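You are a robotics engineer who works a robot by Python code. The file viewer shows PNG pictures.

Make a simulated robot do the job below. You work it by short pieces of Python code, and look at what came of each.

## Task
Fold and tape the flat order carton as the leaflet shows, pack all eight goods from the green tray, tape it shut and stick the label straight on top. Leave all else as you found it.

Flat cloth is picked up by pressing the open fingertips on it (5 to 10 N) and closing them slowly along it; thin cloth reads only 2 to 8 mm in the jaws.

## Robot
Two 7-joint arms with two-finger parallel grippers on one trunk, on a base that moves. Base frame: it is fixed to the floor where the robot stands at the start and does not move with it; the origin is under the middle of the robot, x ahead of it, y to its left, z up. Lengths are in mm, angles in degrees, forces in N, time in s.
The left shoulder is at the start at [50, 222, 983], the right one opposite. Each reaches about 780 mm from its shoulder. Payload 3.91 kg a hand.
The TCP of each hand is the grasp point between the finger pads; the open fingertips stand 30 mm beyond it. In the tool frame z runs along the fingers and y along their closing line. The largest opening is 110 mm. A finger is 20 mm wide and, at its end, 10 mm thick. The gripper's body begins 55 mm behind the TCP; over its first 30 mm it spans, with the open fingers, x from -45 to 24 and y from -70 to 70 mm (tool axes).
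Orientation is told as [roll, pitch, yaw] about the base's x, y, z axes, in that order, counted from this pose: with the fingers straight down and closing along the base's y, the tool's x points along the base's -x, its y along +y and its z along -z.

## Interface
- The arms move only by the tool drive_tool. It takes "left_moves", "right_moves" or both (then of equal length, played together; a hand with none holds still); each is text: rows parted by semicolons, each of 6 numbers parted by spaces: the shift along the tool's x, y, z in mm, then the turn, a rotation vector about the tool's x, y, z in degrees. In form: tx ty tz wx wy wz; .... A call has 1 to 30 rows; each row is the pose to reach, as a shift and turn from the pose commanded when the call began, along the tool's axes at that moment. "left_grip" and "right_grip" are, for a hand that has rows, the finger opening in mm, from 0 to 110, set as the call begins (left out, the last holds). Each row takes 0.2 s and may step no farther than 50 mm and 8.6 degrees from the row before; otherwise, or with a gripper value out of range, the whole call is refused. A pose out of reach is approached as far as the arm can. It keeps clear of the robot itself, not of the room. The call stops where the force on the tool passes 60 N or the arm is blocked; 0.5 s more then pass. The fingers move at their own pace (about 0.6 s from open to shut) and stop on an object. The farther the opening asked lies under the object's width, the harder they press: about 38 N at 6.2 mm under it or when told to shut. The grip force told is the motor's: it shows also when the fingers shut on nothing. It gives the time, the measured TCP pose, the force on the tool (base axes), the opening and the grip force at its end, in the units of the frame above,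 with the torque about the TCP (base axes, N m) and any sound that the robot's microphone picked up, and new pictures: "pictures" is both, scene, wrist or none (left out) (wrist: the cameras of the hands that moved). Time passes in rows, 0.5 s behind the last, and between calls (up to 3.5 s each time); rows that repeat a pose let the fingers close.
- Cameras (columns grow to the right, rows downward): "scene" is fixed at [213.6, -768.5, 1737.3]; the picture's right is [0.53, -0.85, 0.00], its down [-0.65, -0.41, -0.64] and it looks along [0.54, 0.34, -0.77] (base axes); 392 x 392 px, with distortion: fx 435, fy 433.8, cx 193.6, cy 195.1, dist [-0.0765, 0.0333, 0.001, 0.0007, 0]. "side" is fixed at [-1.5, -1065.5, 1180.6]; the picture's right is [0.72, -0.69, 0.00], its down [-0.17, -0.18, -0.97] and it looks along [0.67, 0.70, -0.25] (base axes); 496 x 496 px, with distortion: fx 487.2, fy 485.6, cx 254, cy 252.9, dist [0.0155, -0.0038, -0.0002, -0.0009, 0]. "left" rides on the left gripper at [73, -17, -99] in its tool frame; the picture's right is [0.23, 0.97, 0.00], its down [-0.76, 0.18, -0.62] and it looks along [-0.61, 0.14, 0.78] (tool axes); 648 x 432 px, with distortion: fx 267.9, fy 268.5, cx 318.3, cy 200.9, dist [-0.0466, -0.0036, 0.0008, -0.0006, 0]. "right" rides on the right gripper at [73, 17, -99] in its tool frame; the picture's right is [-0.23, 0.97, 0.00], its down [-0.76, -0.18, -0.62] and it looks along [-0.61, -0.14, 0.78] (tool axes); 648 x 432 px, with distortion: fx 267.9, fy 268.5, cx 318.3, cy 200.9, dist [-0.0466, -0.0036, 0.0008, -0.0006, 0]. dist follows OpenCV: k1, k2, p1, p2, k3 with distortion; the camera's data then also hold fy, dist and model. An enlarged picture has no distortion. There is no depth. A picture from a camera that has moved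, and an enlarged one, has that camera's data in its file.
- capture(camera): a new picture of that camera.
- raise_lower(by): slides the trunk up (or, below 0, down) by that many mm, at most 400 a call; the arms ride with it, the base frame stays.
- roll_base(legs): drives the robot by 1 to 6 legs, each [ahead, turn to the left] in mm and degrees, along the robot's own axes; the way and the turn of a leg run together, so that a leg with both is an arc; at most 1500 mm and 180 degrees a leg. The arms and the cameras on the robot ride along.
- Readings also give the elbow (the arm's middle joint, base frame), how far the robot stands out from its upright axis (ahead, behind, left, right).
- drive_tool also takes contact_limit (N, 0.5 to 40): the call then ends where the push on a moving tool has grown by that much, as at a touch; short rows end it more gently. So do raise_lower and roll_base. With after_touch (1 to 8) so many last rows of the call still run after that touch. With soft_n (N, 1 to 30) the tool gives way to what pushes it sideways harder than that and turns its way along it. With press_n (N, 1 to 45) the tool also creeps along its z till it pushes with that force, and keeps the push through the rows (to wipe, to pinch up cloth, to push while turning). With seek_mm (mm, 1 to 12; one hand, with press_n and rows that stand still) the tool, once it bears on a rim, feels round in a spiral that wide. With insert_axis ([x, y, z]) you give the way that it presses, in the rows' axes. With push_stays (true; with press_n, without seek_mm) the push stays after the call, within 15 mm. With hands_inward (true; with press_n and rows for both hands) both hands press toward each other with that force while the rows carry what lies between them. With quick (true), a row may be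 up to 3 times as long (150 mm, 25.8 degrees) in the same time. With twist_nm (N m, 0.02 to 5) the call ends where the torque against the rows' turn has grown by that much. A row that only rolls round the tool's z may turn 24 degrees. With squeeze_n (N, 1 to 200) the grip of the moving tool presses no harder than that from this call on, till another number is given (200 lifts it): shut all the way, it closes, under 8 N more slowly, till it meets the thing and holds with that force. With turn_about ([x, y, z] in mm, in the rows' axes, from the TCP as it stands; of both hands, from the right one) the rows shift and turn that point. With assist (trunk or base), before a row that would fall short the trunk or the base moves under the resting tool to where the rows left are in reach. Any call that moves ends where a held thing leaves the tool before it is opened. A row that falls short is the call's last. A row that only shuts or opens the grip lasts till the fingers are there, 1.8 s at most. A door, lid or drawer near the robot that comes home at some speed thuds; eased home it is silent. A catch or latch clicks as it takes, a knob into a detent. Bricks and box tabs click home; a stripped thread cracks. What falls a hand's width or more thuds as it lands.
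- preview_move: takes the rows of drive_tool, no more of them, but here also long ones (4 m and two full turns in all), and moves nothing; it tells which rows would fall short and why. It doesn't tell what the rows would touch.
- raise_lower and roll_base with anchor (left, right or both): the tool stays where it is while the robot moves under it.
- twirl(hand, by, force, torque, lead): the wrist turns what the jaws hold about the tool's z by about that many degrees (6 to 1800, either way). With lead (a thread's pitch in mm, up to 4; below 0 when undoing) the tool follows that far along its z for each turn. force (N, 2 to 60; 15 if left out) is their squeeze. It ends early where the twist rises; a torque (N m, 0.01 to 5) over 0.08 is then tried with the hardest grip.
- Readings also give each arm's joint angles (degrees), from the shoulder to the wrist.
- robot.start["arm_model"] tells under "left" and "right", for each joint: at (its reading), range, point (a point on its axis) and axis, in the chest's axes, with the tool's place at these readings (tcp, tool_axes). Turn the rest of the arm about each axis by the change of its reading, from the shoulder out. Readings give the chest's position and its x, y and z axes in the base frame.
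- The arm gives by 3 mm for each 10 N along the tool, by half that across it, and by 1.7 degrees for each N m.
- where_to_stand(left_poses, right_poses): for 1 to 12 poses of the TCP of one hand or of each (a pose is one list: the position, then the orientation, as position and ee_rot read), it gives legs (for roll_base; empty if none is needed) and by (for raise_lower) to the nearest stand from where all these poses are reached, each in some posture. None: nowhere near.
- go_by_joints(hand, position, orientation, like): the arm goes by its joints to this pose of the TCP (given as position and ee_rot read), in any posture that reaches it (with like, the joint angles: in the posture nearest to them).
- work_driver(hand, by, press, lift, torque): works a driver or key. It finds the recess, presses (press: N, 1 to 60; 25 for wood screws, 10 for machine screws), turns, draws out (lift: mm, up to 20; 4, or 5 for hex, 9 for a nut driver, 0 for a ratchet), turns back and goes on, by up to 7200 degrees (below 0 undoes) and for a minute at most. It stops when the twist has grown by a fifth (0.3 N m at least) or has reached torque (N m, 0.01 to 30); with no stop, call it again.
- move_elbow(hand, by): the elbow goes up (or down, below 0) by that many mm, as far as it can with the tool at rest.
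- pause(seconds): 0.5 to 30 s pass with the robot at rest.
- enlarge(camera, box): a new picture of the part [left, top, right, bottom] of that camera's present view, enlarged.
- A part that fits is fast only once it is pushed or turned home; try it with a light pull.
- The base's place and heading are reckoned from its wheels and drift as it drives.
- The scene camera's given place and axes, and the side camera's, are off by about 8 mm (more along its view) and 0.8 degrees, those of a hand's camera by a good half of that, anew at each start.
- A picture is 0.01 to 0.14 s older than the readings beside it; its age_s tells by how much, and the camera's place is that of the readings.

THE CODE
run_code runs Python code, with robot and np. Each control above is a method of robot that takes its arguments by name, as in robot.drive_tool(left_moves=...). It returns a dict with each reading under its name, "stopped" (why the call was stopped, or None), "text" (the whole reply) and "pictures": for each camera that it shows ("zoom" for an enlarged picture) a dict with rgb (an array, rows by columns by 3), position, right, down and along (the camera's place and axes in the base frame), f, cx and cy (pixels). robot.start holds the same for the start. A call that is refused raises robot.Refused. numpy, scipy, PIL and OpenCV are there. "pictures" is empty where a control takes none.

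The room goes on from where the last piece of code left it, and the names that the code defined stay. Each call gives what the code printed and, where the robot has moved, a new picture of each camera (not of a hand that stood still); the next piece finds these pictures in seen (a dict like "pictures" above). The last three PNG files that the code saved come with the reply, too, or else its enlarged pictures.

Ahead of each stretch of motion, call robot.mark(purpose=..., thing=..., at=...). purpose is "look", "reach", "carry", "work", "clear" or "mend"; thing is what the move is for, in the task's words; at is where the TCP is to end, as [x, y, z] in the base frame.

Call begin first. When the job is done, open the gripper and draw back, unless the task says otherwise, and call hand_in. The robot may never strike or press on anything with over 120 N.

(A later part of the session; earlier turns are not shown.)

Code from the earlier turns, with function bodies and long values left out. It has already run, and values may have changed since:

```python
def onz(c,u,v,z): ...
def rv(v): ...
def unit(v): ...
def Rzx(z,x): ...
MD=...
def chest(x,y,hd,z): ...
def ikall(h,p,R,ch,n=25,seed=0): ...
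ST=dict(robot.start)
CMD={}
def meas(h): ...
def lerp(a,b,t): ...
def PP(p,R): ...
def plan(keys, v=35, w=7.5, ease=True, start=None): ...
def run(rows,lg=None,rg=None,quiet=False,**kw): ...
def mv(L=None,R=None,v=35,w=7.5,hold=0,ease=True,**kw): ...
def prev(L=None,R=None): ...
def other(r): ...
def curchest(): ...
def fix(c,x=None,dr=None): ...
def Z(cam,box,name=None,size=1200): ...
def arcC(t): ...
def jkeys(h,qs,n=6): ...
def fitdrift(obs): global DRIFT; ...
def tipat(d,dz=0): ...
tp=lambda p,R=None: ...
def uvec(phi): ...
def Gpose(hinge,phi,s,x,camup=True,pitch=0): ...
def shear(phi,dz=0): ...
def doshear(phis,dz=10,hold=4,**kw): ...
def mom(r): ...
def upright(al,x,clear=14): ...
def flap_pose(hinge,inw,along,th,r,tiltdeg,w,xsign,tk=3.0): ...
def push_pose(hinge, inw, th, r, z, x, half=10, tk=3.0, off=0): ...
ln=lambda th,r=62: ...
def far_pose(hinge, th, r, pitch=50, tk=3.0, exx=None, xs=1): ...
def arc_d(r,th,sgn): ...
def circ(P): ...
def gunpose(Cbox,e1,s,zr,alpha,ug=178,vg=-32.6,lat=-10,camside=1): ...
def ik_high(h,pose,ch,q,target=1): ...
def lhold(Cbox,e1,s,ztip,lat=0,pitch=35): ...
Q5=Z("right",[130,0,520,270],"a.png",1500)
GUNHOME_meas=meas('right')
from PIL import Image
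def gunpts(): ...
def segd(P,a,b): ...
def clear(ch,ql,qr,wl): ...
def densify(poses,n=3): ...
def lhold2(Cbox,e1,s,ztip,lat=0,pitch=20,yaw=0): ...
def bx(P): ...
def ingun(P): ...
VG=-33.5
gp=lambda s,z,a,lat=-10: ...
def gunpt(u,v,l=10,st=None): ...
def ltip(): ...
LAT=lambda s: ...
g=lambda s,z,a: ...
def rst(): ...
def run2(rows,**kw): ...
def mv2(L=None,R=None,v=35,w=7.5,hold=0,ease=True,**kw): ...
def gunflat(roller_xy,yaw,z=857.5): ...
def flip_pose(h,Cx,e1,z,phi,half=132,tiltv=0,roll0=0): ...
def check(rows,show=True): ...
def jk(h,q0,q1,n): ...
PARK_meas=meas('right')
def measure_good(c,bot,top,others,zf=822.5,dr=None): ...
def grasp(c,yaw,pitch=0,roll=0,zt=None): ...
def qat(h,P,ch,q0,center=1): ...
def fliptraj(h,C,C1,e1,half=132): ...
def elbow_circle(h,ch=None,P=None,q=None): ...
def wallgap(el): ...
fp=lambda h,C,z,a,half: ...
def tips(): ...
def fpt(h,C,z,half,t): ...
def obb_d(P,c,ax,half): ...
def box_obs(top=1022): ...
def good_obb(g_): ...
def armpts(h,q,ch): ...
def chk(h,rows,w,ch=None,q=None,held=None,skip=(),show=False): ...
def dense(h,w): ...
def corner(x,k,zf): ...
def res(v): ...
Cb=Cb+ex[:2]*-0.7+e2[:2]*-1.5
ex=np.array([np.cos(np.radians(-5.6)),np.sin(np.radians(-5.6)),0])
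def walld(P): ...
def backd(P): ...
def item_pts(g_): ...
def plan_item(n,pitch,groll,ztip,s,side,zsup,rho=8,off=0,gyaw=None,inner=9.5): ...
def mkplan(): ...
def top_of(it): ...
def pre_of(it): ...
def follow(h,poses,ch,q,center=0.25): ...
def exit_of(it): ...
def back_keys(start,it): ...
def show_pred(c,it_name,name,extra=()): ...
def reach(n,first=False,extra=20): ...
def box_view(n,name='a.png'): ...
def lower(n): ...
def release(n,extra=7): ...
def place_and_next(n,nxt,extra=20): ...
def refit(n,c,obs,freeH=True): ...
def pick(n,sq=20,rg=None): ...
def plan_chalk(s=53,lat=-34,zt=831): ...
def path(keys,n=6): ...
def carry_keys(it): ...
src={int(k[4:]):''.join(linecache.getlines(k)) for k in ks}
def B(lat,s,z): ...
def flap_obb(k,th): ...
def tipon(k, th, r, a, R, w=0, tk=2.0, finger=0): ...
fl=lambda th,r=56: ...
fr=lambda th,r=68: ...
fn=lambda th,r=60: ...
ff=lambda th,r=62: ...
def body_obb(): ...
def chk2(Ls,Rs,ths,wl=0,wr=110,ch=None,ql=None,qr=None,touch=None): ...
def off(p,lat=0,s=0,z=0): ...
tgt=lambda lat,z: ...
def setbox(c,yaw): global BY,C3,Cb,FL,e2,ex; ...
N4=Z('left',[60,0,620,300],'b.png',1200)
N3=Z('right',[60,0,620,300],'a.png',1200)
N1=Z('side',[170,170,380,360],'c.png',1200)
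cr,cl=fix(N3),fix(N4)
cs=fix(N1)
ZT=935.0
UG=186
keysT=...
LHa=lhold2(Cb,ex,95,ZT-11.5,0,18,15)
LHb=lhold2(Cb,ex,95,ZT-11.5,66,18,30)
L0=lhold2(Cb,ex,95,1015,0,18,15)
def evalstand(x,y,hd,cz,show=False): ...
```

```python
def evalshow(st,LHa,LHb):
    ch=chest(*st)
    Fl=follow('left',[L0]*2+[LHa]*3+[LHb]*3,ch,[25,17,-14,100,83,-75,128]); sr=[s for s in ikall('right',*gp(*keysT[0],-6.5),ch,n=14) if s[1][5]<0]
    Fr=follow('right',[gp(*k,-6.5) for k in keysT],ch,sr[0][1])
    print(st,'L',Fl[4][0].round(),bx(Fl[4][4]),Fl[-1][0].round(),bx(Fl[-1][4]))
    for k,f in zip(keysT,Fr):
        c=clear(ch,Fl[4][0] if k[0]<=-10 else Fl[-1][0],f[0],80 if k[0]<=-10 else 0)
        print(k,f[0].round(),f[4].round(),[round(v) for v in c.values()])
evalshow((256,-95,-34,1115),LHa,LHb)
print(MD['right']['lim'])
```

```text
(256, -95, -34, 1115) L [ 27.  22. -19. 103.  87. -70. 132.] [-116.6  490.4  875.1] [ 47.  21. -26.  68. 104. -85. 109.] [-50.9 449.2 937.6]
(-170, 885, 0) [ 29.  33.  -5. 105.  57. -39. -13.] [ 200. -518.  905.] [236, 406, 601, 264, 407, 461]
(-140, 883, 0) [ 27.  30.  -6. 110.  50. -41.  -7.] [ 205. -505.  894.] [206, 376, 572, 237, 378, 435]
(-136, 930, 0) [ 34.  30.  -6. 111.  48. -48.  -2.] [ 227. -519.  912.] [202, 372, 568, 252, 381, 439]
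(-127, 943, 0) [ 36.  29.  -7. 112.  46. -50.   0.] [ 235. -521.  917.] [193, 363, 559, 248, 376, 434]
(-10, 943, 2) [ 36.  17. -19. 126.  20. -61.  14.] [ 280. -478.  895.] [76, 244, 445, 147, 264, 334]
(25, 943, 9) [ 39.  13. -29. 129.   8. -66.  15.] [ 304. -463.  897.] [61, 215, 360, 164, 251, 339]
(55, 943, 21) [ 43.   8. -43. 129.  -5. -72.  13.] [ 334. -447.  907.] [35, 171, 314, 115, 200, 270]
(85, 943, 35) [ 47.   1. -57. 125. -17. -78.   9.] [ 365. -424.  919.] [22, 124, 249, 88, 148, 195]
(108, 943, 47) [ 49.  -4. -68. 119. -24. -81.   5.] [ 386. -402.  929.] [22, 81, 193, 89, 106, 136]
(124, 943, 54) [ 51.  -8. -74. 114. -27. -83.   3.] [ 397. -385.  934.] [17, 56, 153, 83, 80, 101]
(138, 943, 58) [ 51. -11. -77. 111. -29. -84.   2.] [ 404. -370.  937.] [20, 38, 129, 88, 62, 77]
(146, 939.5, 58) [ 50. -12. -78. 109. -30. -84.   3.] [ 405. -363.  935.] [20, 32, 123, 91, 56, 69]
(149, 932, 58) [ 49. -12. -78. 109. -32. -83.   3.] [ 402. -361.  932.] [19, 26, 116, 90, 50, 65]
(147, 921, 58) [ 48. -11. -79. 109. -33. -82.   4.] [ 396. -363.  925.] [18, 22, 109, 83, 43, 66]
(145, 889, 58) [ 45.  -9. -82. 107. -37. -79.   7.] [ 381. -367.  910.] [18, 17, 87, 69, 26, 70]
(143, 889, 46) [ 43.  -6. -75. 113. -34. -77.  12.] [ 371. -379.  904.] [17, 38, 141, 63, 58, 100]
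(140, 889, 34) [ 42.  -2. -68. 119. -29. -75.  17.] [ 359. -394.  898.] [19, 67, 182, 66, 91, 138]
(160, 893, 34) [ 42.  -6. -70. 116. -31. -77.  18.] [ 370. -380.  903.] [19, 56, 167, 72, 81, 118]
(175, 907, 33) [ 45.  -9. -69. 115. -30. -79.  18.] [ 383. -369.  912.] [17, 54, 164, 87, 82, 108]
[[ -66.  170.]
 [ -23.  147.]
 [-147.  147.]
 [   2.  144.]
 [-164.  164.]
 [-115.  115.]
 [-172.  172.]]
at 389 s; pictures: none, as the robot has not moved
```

```python
print({k:v for k,v in ST.items() if 'out' in k or 'robot' in k or 'chest' in k})
for st in [(258,-80,-36,1150),(258,-80,-36,1175),(262,-60,-38,1175),(262,-60,-42,1175),(270,-60,-36,1175)]:
    Fl,Fr=evalstand(*st); print('   elbow a',Fl[4][4].round(),'R elbow min z',min(f[4][2] for f in Fr).round(),'R elbow max x',max(f[4][0] for f in Fr).round())
```

```text
{'robot x, y, heading': [246.3, -556.5, 30.0], 'stands out': [552.0, 293.0, 405.0, 438.0], 'chest position': [244.5, -559.7, 1177.6], 'chest axes': [[0.8659, 0.5002, 0.0012], [-0.5002, 0.8659, -0.0004], [-0.0013, -0.0002, 1.0]], "left joints allow a turn about the tool's z of": [280.0, -60.0], "right joints allow a turn about the tool's z of": [240.0, -90.0]}
(258, -80, -36, 1150) L [ 21.  15. -13. 100.  80. -74. 126.] [ 43.  18. -21.  65.  98. -86. 105.] m 27 el [648.  15. 956.] | R m 13 err 0.0 q4 99 127 {'gun_hand': 17, 'gun_fore': 13, 'gun_up': 75, 'hand_hand': 63, 'hand_fore': 18, 'fore_fore': 68}
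   elbow a [571.  57. 888.] R elbow min z 912.0 R elbow max x 368.0
(258, -80, -36, 1175) L [ 19.  14. -12.  97.  80. -73. 121.] [ 42.  17. -21.  62.  97. -86. 101.] m 27 el [643.  13. 975.] | R m 14 err 0.0 q4 97 127 {'gun_hand': 17, 'gun_fore': 10, 'gun_up': 62, 'hand_hand': 63, 'hand_fore': 13, 'fore_fore': 66}
   elbow a [561.  58. 908.] R elbow min z 923.0 R elbow max x 347.0
(262, -60, -38, 1175) L [ 19.  13. -12.  97.  78. -73. 122.] [ 42.  16. -19.  62.  96. -85. 101.] m 28 el [647.  17. 973.] | R m 16 err 0.0 q4 92 125 {'gun_hand': 17, 'gun_fore': 13, 'gun_up': 64, 'hand_hand': 63, 'hand_fore': 16, 'fore_fore': 77}
   elbow a [566.  62. 906.] R elbow min z 926.0 R elbow max x 340.0
(262, -60, -42, 1175) L [ 15.  14.  -7. 101.  78. -73. 123.] [ 37.  20. -15.  68.  96. -85. 104.] m 28 el [651.  20. 963.] | R m 14 err 0.0 q4 87 122 {'gun_hand': 17, 'gun_fore': 16, 'gun_up': 68, 'hand_hand': 63, 'hand_fore': 19, 'fore_fore': 74}
   elbow a [567.  60. 902.] R elbow min z 932.0 R elbow max x 332.0
(270, -60, -36, 1175) L [ 20.  11. -14.  97.  77. -72. 122.] [ 43.  14. -22.  62.  96. -84. 101.] m 27 el [650.  20. 974.] | R m 15 err 0.0 q4 95 129 {'gun_hand': 17, 'gun_fore': 14, 'gun_up': 64, 'hand_hand': 63, 'hand_fore': 18, 'fore_fore': 82}
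   elbow a [568.  64. 907.] R elbow min z 919.0 R elbow max x 346.0
at 389 s; pictures: none, as the robot has not moved
```

```python
def reframe(P,a,b):
    # pose held at stand a -> where it is at stand b (x,y,heading)
    Q=rv([0,0,b[2]-a[2]]); return (Q@(P[0]-[a[0],a[1],0])+[b[0],b[1],0],Q@P[1])
S0=tuple(ST['robot x, y, heading']); SG=(262,-62,88.2); STP=(262,-62,-40)
HOVG=PP([655,205,1090],[0,0,85]); RT=reframe(HOVG,SG,S0)
L0h=lhold2(Cb,ex,110,1062,0,18,15); LT=reframe(L0h,STP,S0); print(RT[0],LT[0])
l0=meas('left'); r0=meas('right')
def arc_d(r,th,sgn): t=np.radians(th); return ex*sgn*(r*np.sin(t)-r)+np.array([0,0,r*np.cos(t)])
Lp=[(l0[0]+arc_d(44,t,1),l0[1]) for t in (75,58,40)]+[(l0[0]+ex*-26+[0,0,80],l0[1])]
Rp=[(r0[0]+arc_d(50,t,-1),r0[1]) for t in (75,58,40)]+[(r0[0]+ex*28+[0,-10,92],r0[1])]
Rw=[(np.array([725,-600,1090.]),lerp(r0,RT,0.5)[1]),RT]; Lw=[lerp(Lp[-1],LT,0.6),LT]
rowsT=plan({'left':Lp+Lw,'right':Rp+Rw},v=[11,12,13,28,40,40],w=8.4)
n=len(rowsT['left']); print(n)
FLs,FRs=chk2(rowsT['left'],rowsT['right'],[(90,90,42,42)]*n,0,80)
print(FLs[-1][0].round(),FLs[-1][4].round(),FRs[-1][0].round(),FRs[-1][4].round())
rr=prev(rowsT['left'][:30],rowsT['right'][:30])
```

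```text
[ 680.3 -749.8 1090. ] [ 609.3 -255.2 1080.8]
25
0 L {'L': 4, 'N': 0} R {'L': 5, 'R': 5, 'F': 3} hh 76 arm-flap 109 arm-arm 112 marg 28 30 err 0.0
1 L {'L': 14, 'N': 1} R {'L': 16, 'R': 15, 'F': -1} hh 78 arm-flap 120 arm-arm 115 marg 28 29 err 0.0
2 L {'L': 24, 'N': 0} R {'F': -1} hh 84 arm-flap 128 arm-arm 118 marg 29 28 err 0.0
3 L {'N': -1} R {'F': -1} hh 96 arm-flap 136 arm-arm 124 marg 30 27 err 0.0
4 L {'N': 2} R {'F': -1} hh 107 arm-flap 147 arm-arm 133 marg 30 26 err 0.0
5 L {'N': 21} R {'F': 21} hh 116 arm-flap 165 arm-arm 143 marg 30 24 err 0.0
6 L {} R {} hh 131 arm-flap 179 arm-arm 158 marg 31 22 err 0.0
7 L {} R {} hh 151 arm-flap 184 arm-arm 180 marg 34 22 err 0.0
8 L {} R {} hh 170 arm-flap 188 arm-arm 202 marg 36 22 err 0.0
9 L {} R {} hh 185 arm-flap 192 arm-arm 225 marg 39 22 err 0.0
10 L {} R {} hh 201 arm-flap 196 arm-arm 248 marg 42 21 err 0.0
11 L {} R {} hh 219 arm-flap 200 arm-arm 271 marg 44 21 err 0.0
12 L {} R {} hh 238 arm-flap 203 arm-arm 294 marg 43 20 err 0.0
13 L {} R {} hh 257 arm-flap 206 arm-arm 315 marg 42 19 err 0.0
14 L {} R {} hh 271 arm-flap 209 arm-arm 329 marg 41 18 err 0.0
15 L {} R {} hh 284 arm-flap 212 arm-arm 334 marg 40 17 err 0.0
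16 L {} R {} hh 297 arm-flap 213 arm-arm 334 marg 39 16 err 0.0
17 L {} R {} hh 311 arm-flap 215 arm-arm 334 marg 38 15 err 0.0
18 L {} R {} hh 327 arm-flap 217 arm-arm 334 marg 37 13 err 0.0
19 L {} R {} hh 339 arm-flap 218 arm-arm 334 marg 36 12 err 0.0
20 L {} R {} hh 352 arm-flap 219 arm-arm 334 marg 35 10 err 0.0
21 L {} R {} hh 367 arm-flap 220 arm-arm 334 marg 34 9 err 0.0
22 L {} R {} hh 383 arm-flap 221 arm-arm 334 marg 33 7 err 0.0
23 L {} R {} hh 400 arm-flap 221 arm-arm 334 marg 31 6 err 0.0
24 L {} R {} hh 409 arm-flap 222 arm-arm 334 marg 31 6 err 0.0
[ 52.  52. -49. 110. 110. -42. 141.] [ 206.  -67. 1067.] [ 106.   94.  -83.  126.  104. -109.   38.] [ 548. -986. 1180.]
every row is in reach
at 389 s; pictures: scene, side
```

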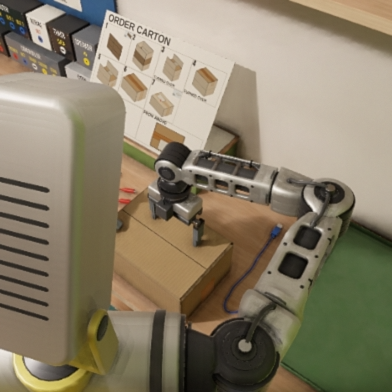

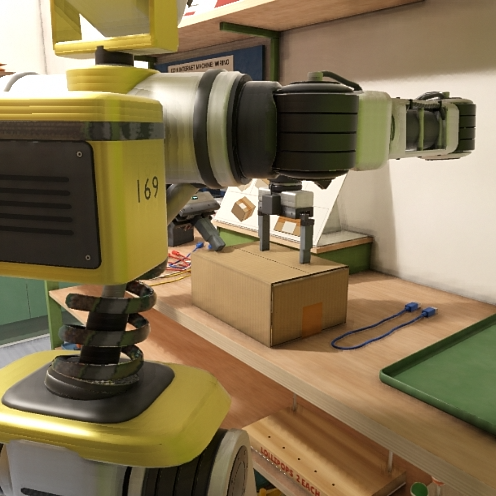

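```python
HOVG=PP([615,265,1080],[0,-22,92]); RT=reframe(HOVG,SG,S0)
Rw=[(np.array([722,-575,1084.]),lerp(r0,RT,0.5)[1]),RT]
rowsT=plan({'left':Lp+Lw,'right':Rp+Rw},v=[11,12,13,28,40,40],w=8.4)
F=follow('right',rowsT['right'],curchest(),ST['right_joint angles']); print(len(F),min(f[2] for f in F),F[-1][0].round(),F[-1][4].round())
rr=prev(rowsT['left'][:30],rowsT['right'][:30])
if 'every row' in rr['text']:
    robot.mark(purpose='clear',thing="carton's long top flaps",at=RT[0].round().tolist())
    r=run(rowsT,lg=0)
    print(ST['left_elbow'],ST['right_elbow'])
    N1=Z('side',[170,170,380,360],'c.png',1200); N4=Z('left',[60,0,620,300],'b.png',1200)
```

```text
24 9.669229521867834 [ 98.  93. -79. 134.  90. -87.  38.] [ 551. -984. 1182.]
every row is in reach
t=395.2 stop=None
 l p[609.5, -253.8, 1080.5] e[-1.0, 72.0, 135.5] F[0.2, 1.0, 0.4] T[-0.02, -0.03, 0.0] w0.1 g29.5 q[38, 39, -27, 110, 95, -59, 145]
 r p[710.0, -683.3, 1080.3] e[-0.3, -21.8, 34.0] F[-0.1, 0.5, -0.7] T[0.0, -0.05, -0.02] w109.6 g0.1 q[104, 93, -84, 134, 90, -87, 38]
  left joints allow a turn about the tool's z of: [310.0, -30.0] | right joints allow a turn about the tool's z of: [130.0, -210.0] | stops so far: 1
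[225.0, -105.4, 999.8] [553.0, -984.4, 1181.5]
at 395 s; pictures: scene, right, left, side, c.png, b.png
```

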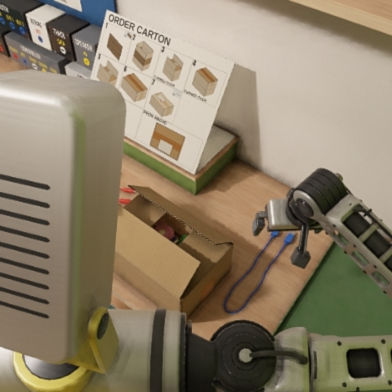

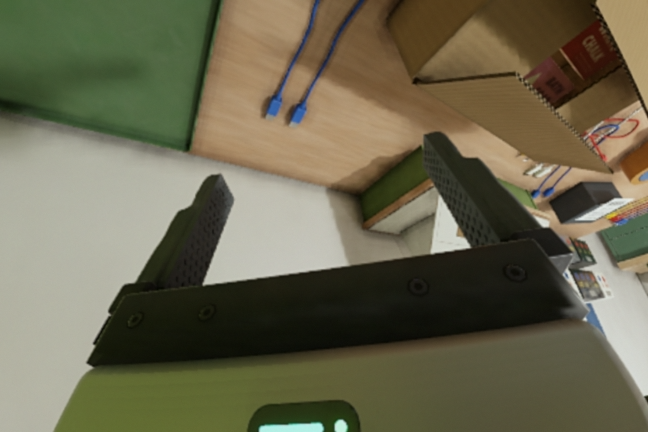

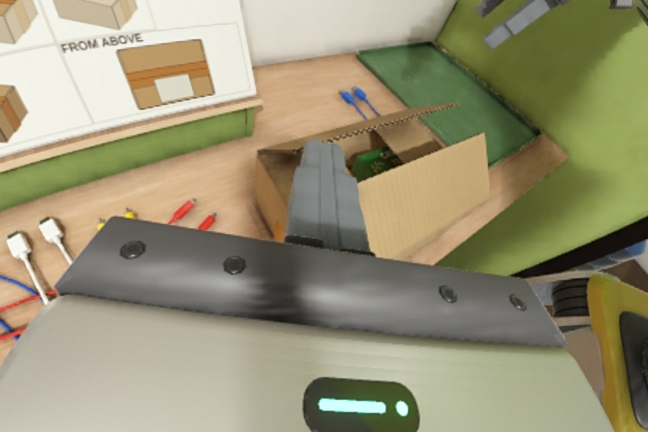

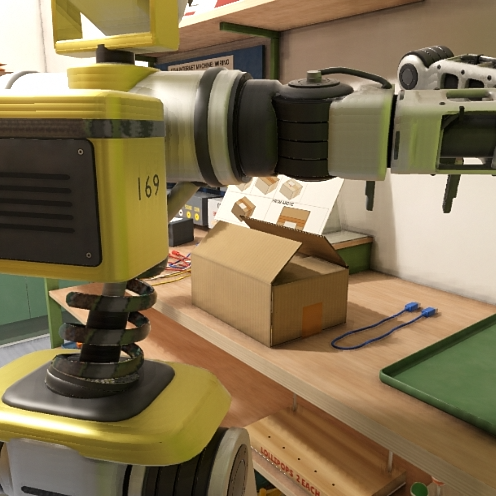

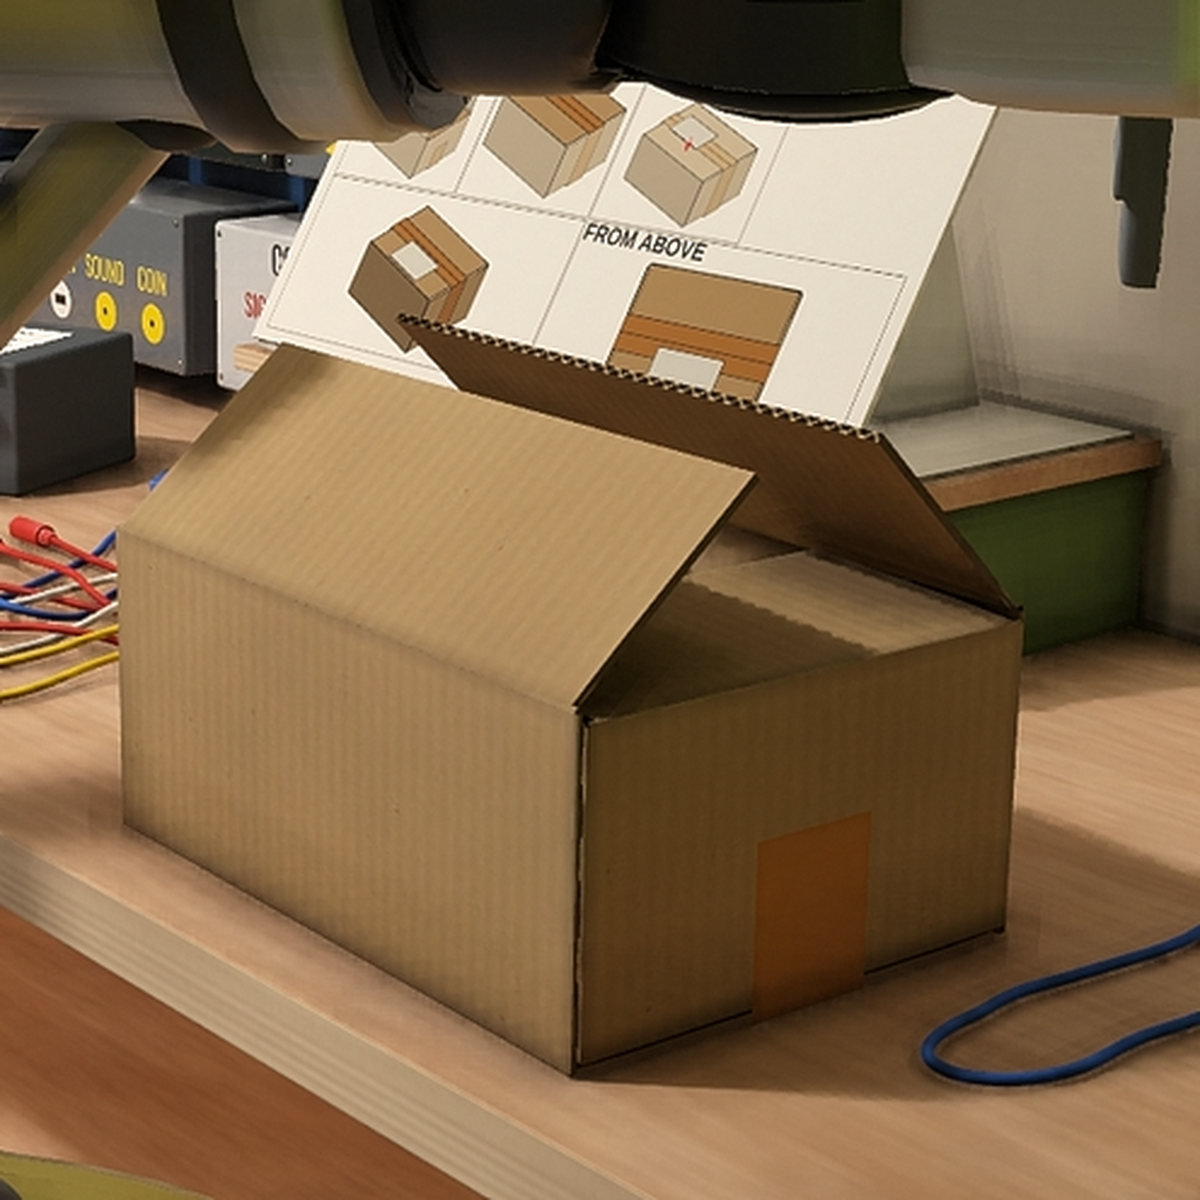

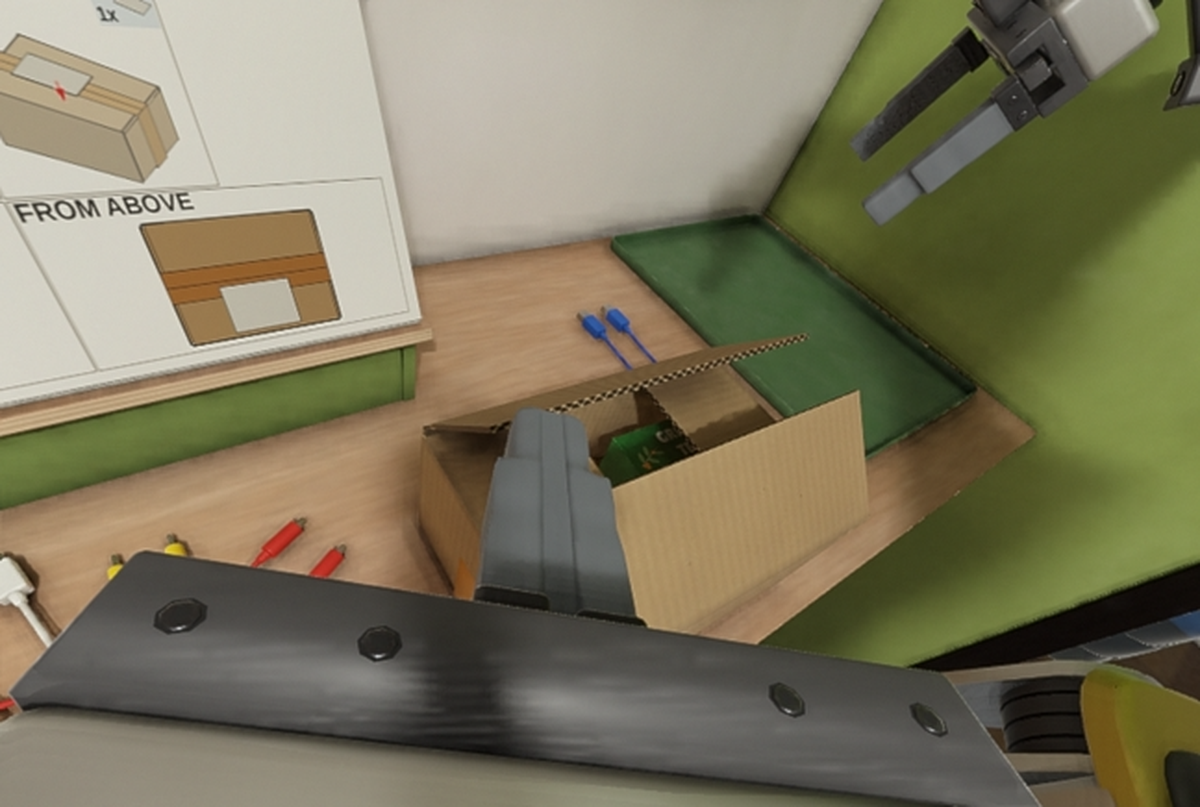

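```python
LEAF=Z('left',[100,20,260,130],'a.png',1200); BOXPIC2=dict(side=N1,left=N4)
robot.mark(purpose='reach',thing='tape gun',at=[671,264,858])
r=other(robot.roll_base(legs=[[0,58.2],[495,0]]))
print(ST['robot x, y, heading'],ST['right_elbow'],ST['left_elbow'])
N3=Z('right',[0,0,648,300],'b.png',1296)
```

```text
t=400.8 stop=None
 l p[188.4, 409.1, 1080.7] e[-0.9, 71.9, -165.7] F[0.3, -0.1, 0.4] T[0.01, -0.01, -0.01] w0.1 g29.4 q[37, 39, -27, 110, 95, -59, 146]
 r p[606.5, 269.3, 1080.9] e[-0.2, -21.8, 92.2] F[-0.2, -0.1, -0.1] T[0.01, -0.01, 0.0] w109.6 g0.0 q[104, 93, -84, 134, 90, -87, 38]
  stops so far: 1
base [255.4, -64.1, 88.3] chest [255.5, -60.2, 1179.1] out [508.0, 293.0, 475.0, 583.0]
[255.4, -64.1, 88.3] [778.1, -22.0, 1181.5] [-138.3, 160.4, 1001.2]
at 401 s; pictures: scene, right, left, side, a.png, b.png
```

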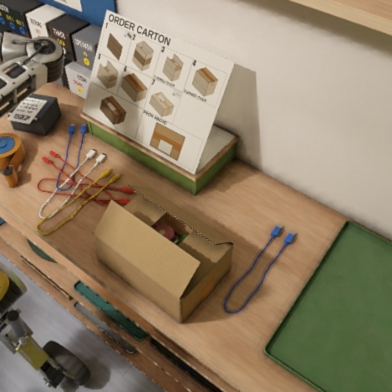

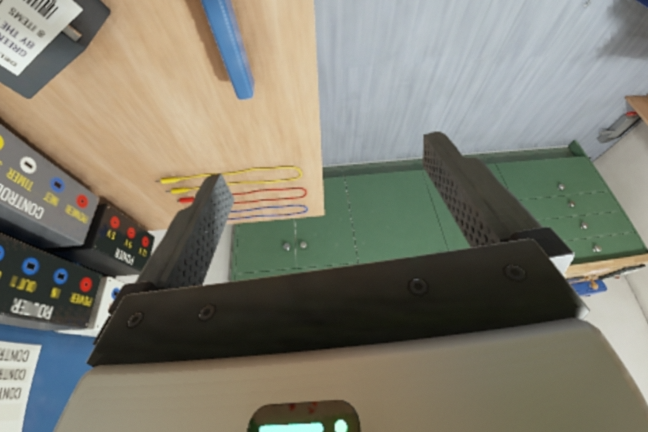

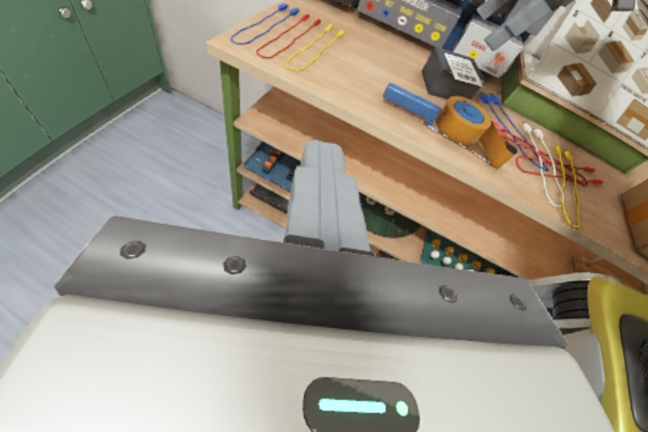

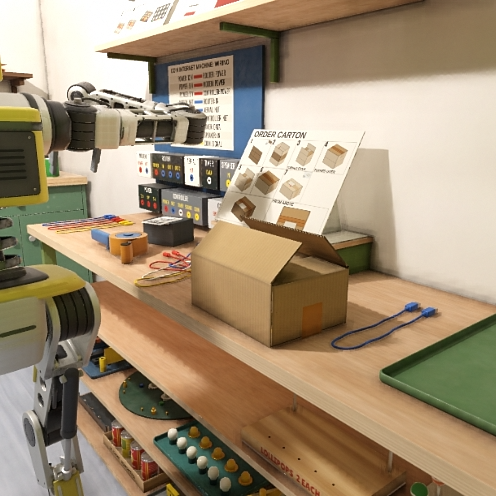

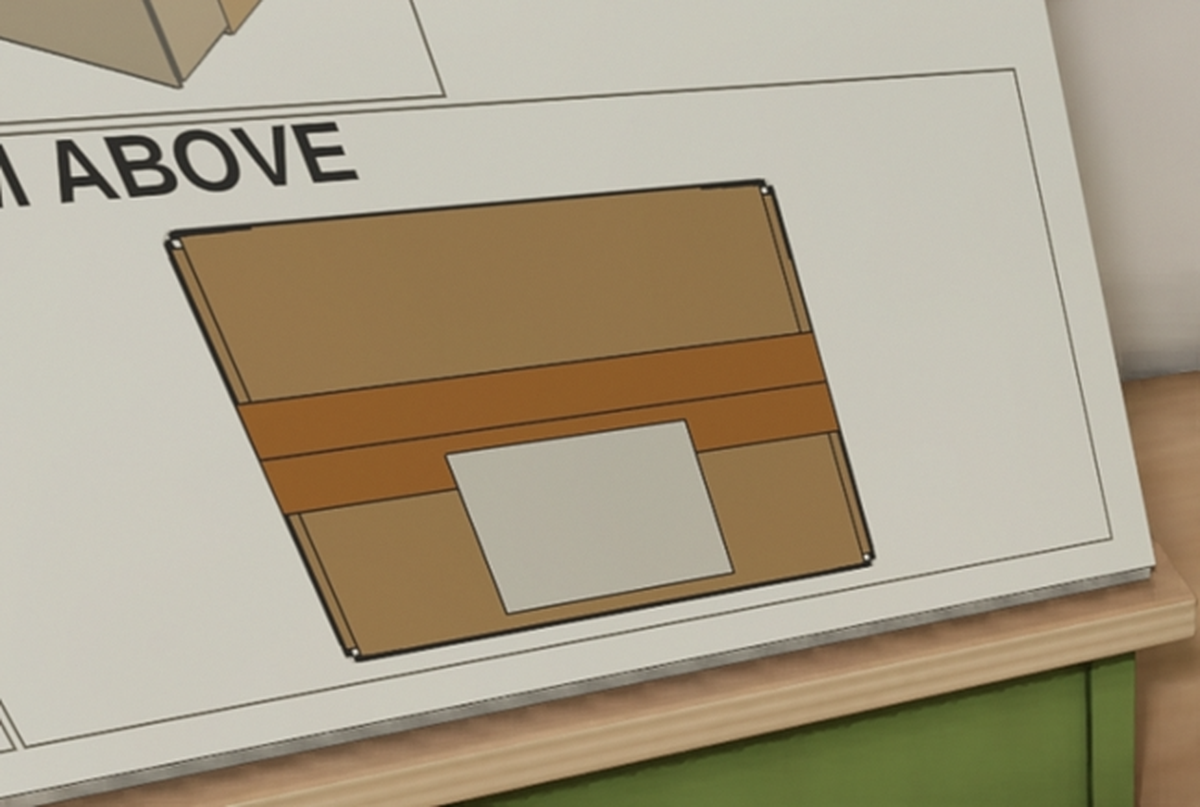

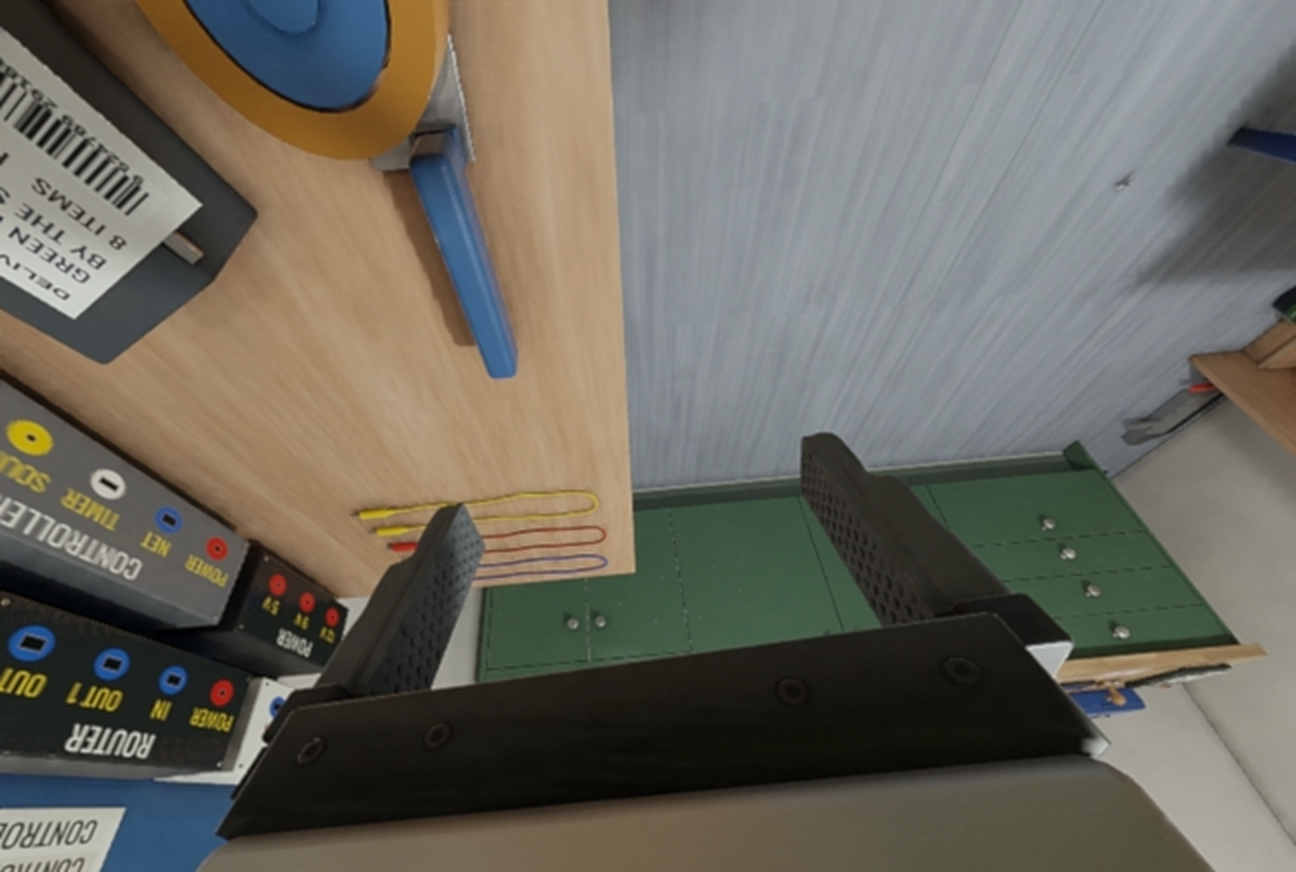

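```python
G1=Z('right',[130,0,310,130],'a.png',1300); cg=fix(G1); c3=fix(N3)
print('handle',[onz(c3,u,v,861).round(1) for u,v in[(415,160),(458,150),(490,376),(516,372)]])
print('hub',onz(c3,288,-20,876).round(1),'label',[onz(c3,u,v,893).round(1) for u,v in[(201,205),(73,318),(0,25)]])
print('edge',[onz(c3,u,v,820).round(1) for u,v in[(609,5),(622,300),(635,572)]])
G2=Z('left',[360,60,648,270],'b.png',1400)
G3=Z('left',[400,30,520,120],'c.png',1200)
```

```text
handle [array([690.1, 238.2, 861. ]), array([668.1, 238.4, 861. ]), array([706.3, 362.8, 861. ]), array([686.8, 363.7, 861. ])]
hub [700.7 179.  876. ] label [array([780.3, 226.9, 893. ]), array([890.8, 257.9, 893. ]), array([795.8, 170.3, 893. ])]
edge [array([586.3, 213.4, 820. ]), array([602.9, 351.3, 820. ]), array([653.7, 785.7, 820. ])]
at 401 s; pictures: a.png, b.png, c.png
```

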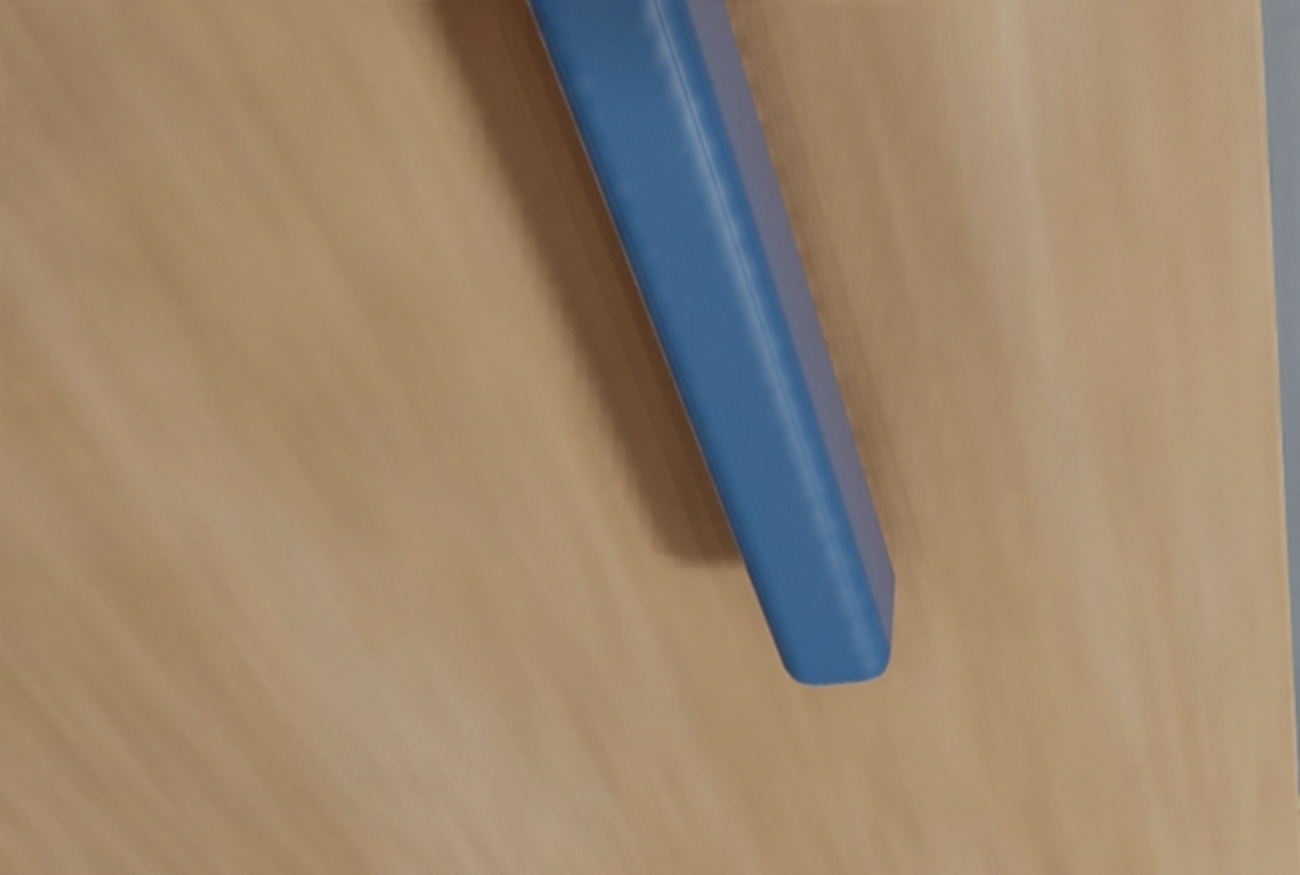

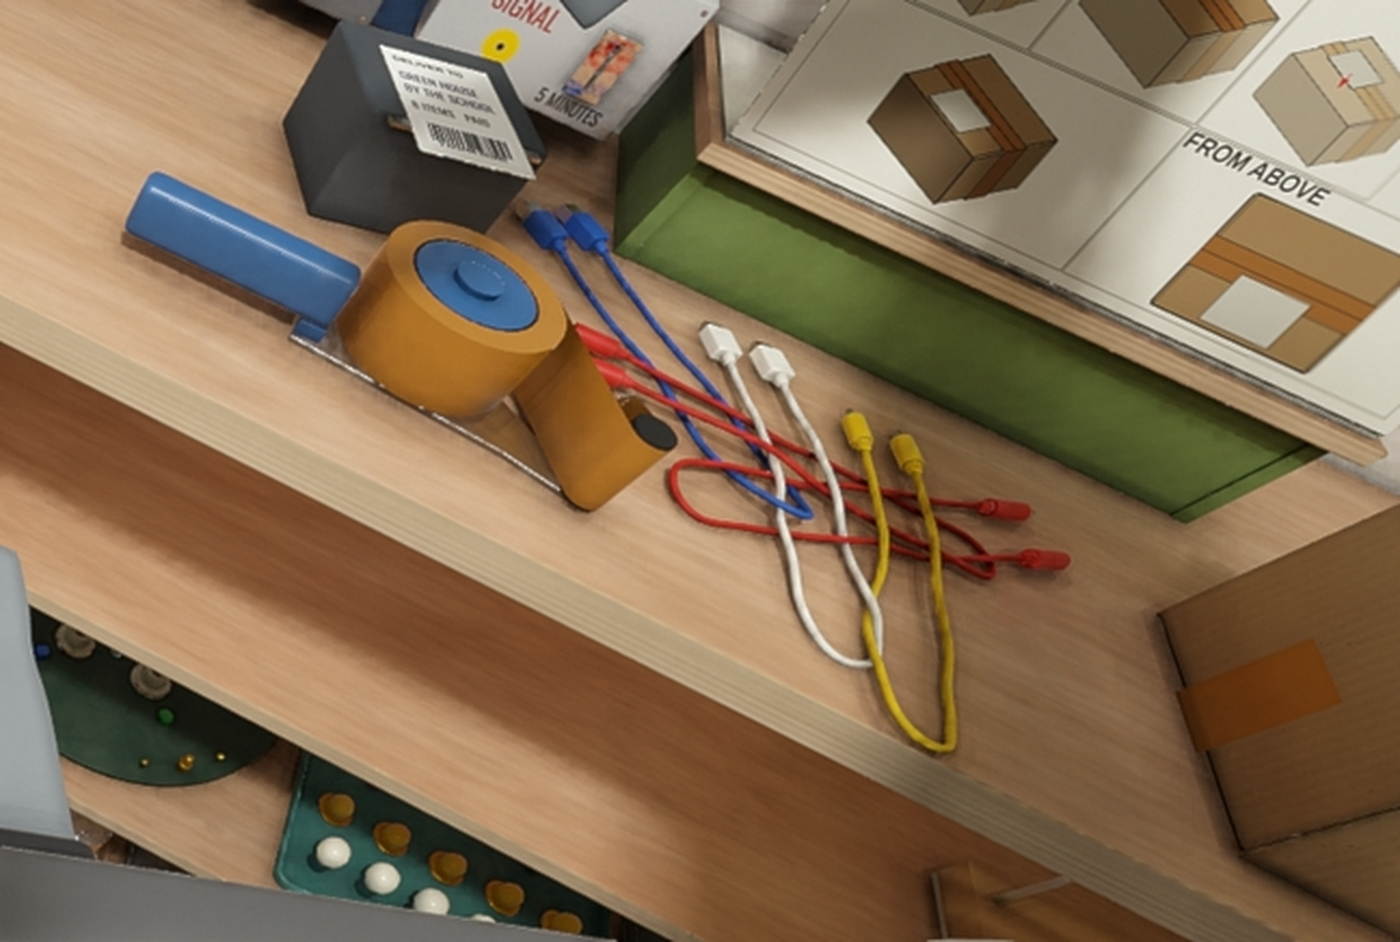

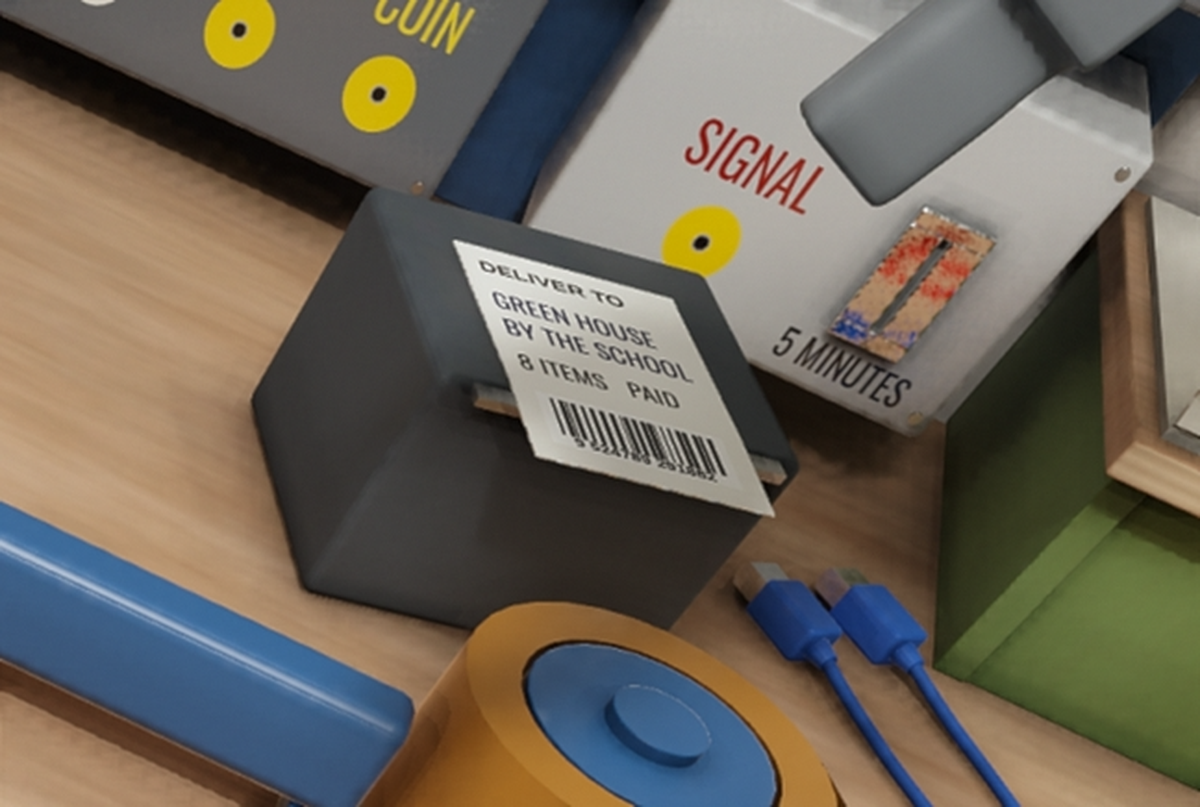

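```python
hl=[onz(cg,u,v,860) for u,v in[(527,3),(784,660)]]; hr=[onz(cg,u,v,860) for u,v in[(693,3),(889,660)]]; print(hl,hr)
a=(hl[0]+hr[0])/2; b=(hl[1]+hr[1])/2; gu=unit(b-a); gyaw=np.degrees(np.arctan2(gu[1],gu[0])); end=onz(cg,838,684,861); print(gyaw,end)
gpt=b+gu*((end-b)@gu-111); gpt[2]=857.5; GG=(gpt,Rzx([0,0,-1],-gu)); print(gpt)
for h in CMD: CMD[h]=meas(h)
ks=[(gpt+[-12,0,120],lerp(CMD['right'],GG,0.75)[1]),(gpt+[0,0,55],GG[1])]
F=follow('right',path([CMD['right']]+ks+[GG],4),curchest(),ST['right_joint angles']); print([round(f[2]) for f in F],F[-1][0].round(),F[-1][4].round())
robot.mark(purpose='reach',thing="tape gun's handle",at=gpt.round().tolist())
r=mv(R=ks,v=36,rg=46); print(ST['right_elbow'])
Q5b=Z("right",[130,0,520,270],"a.png",1500); Image.fromarray(Q5['rgb']).save('b.png')
```

```text
[array([696.5, 252. , 860. ]), array([706.8, 360.5, 860. ])] [array([674.2, 256.2, 860. ]), array([687., 365., 860.])]
83.95591712440617 [698.4 367.4 861. ]
[685.7 257.1 857.5]
[12, 15, 18, 23, 24, 26, 28, 30, 31, 31, 33, 34] [ 61.  87. -86. 110.  79. -67.  30.] [ 776.    8. 1162.]
t=402.7 stop=None
 r p[685.3, 255.8, 911.8] e[0.2, 0.2, 83.8] F[0.2, -0.5, -0.6] T[0.01, 0.06, -0.02] w65.3 g0.1 q[83, 90, -98, 114, 84, -76, 30]
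  right joints allow a turn about the tool's z of: [140.0, -200.0] | stops so far: 1
[778.2, -8.4, 1174.7]
at 403 s; pictures: scene, right, side, a.png, b.png
```

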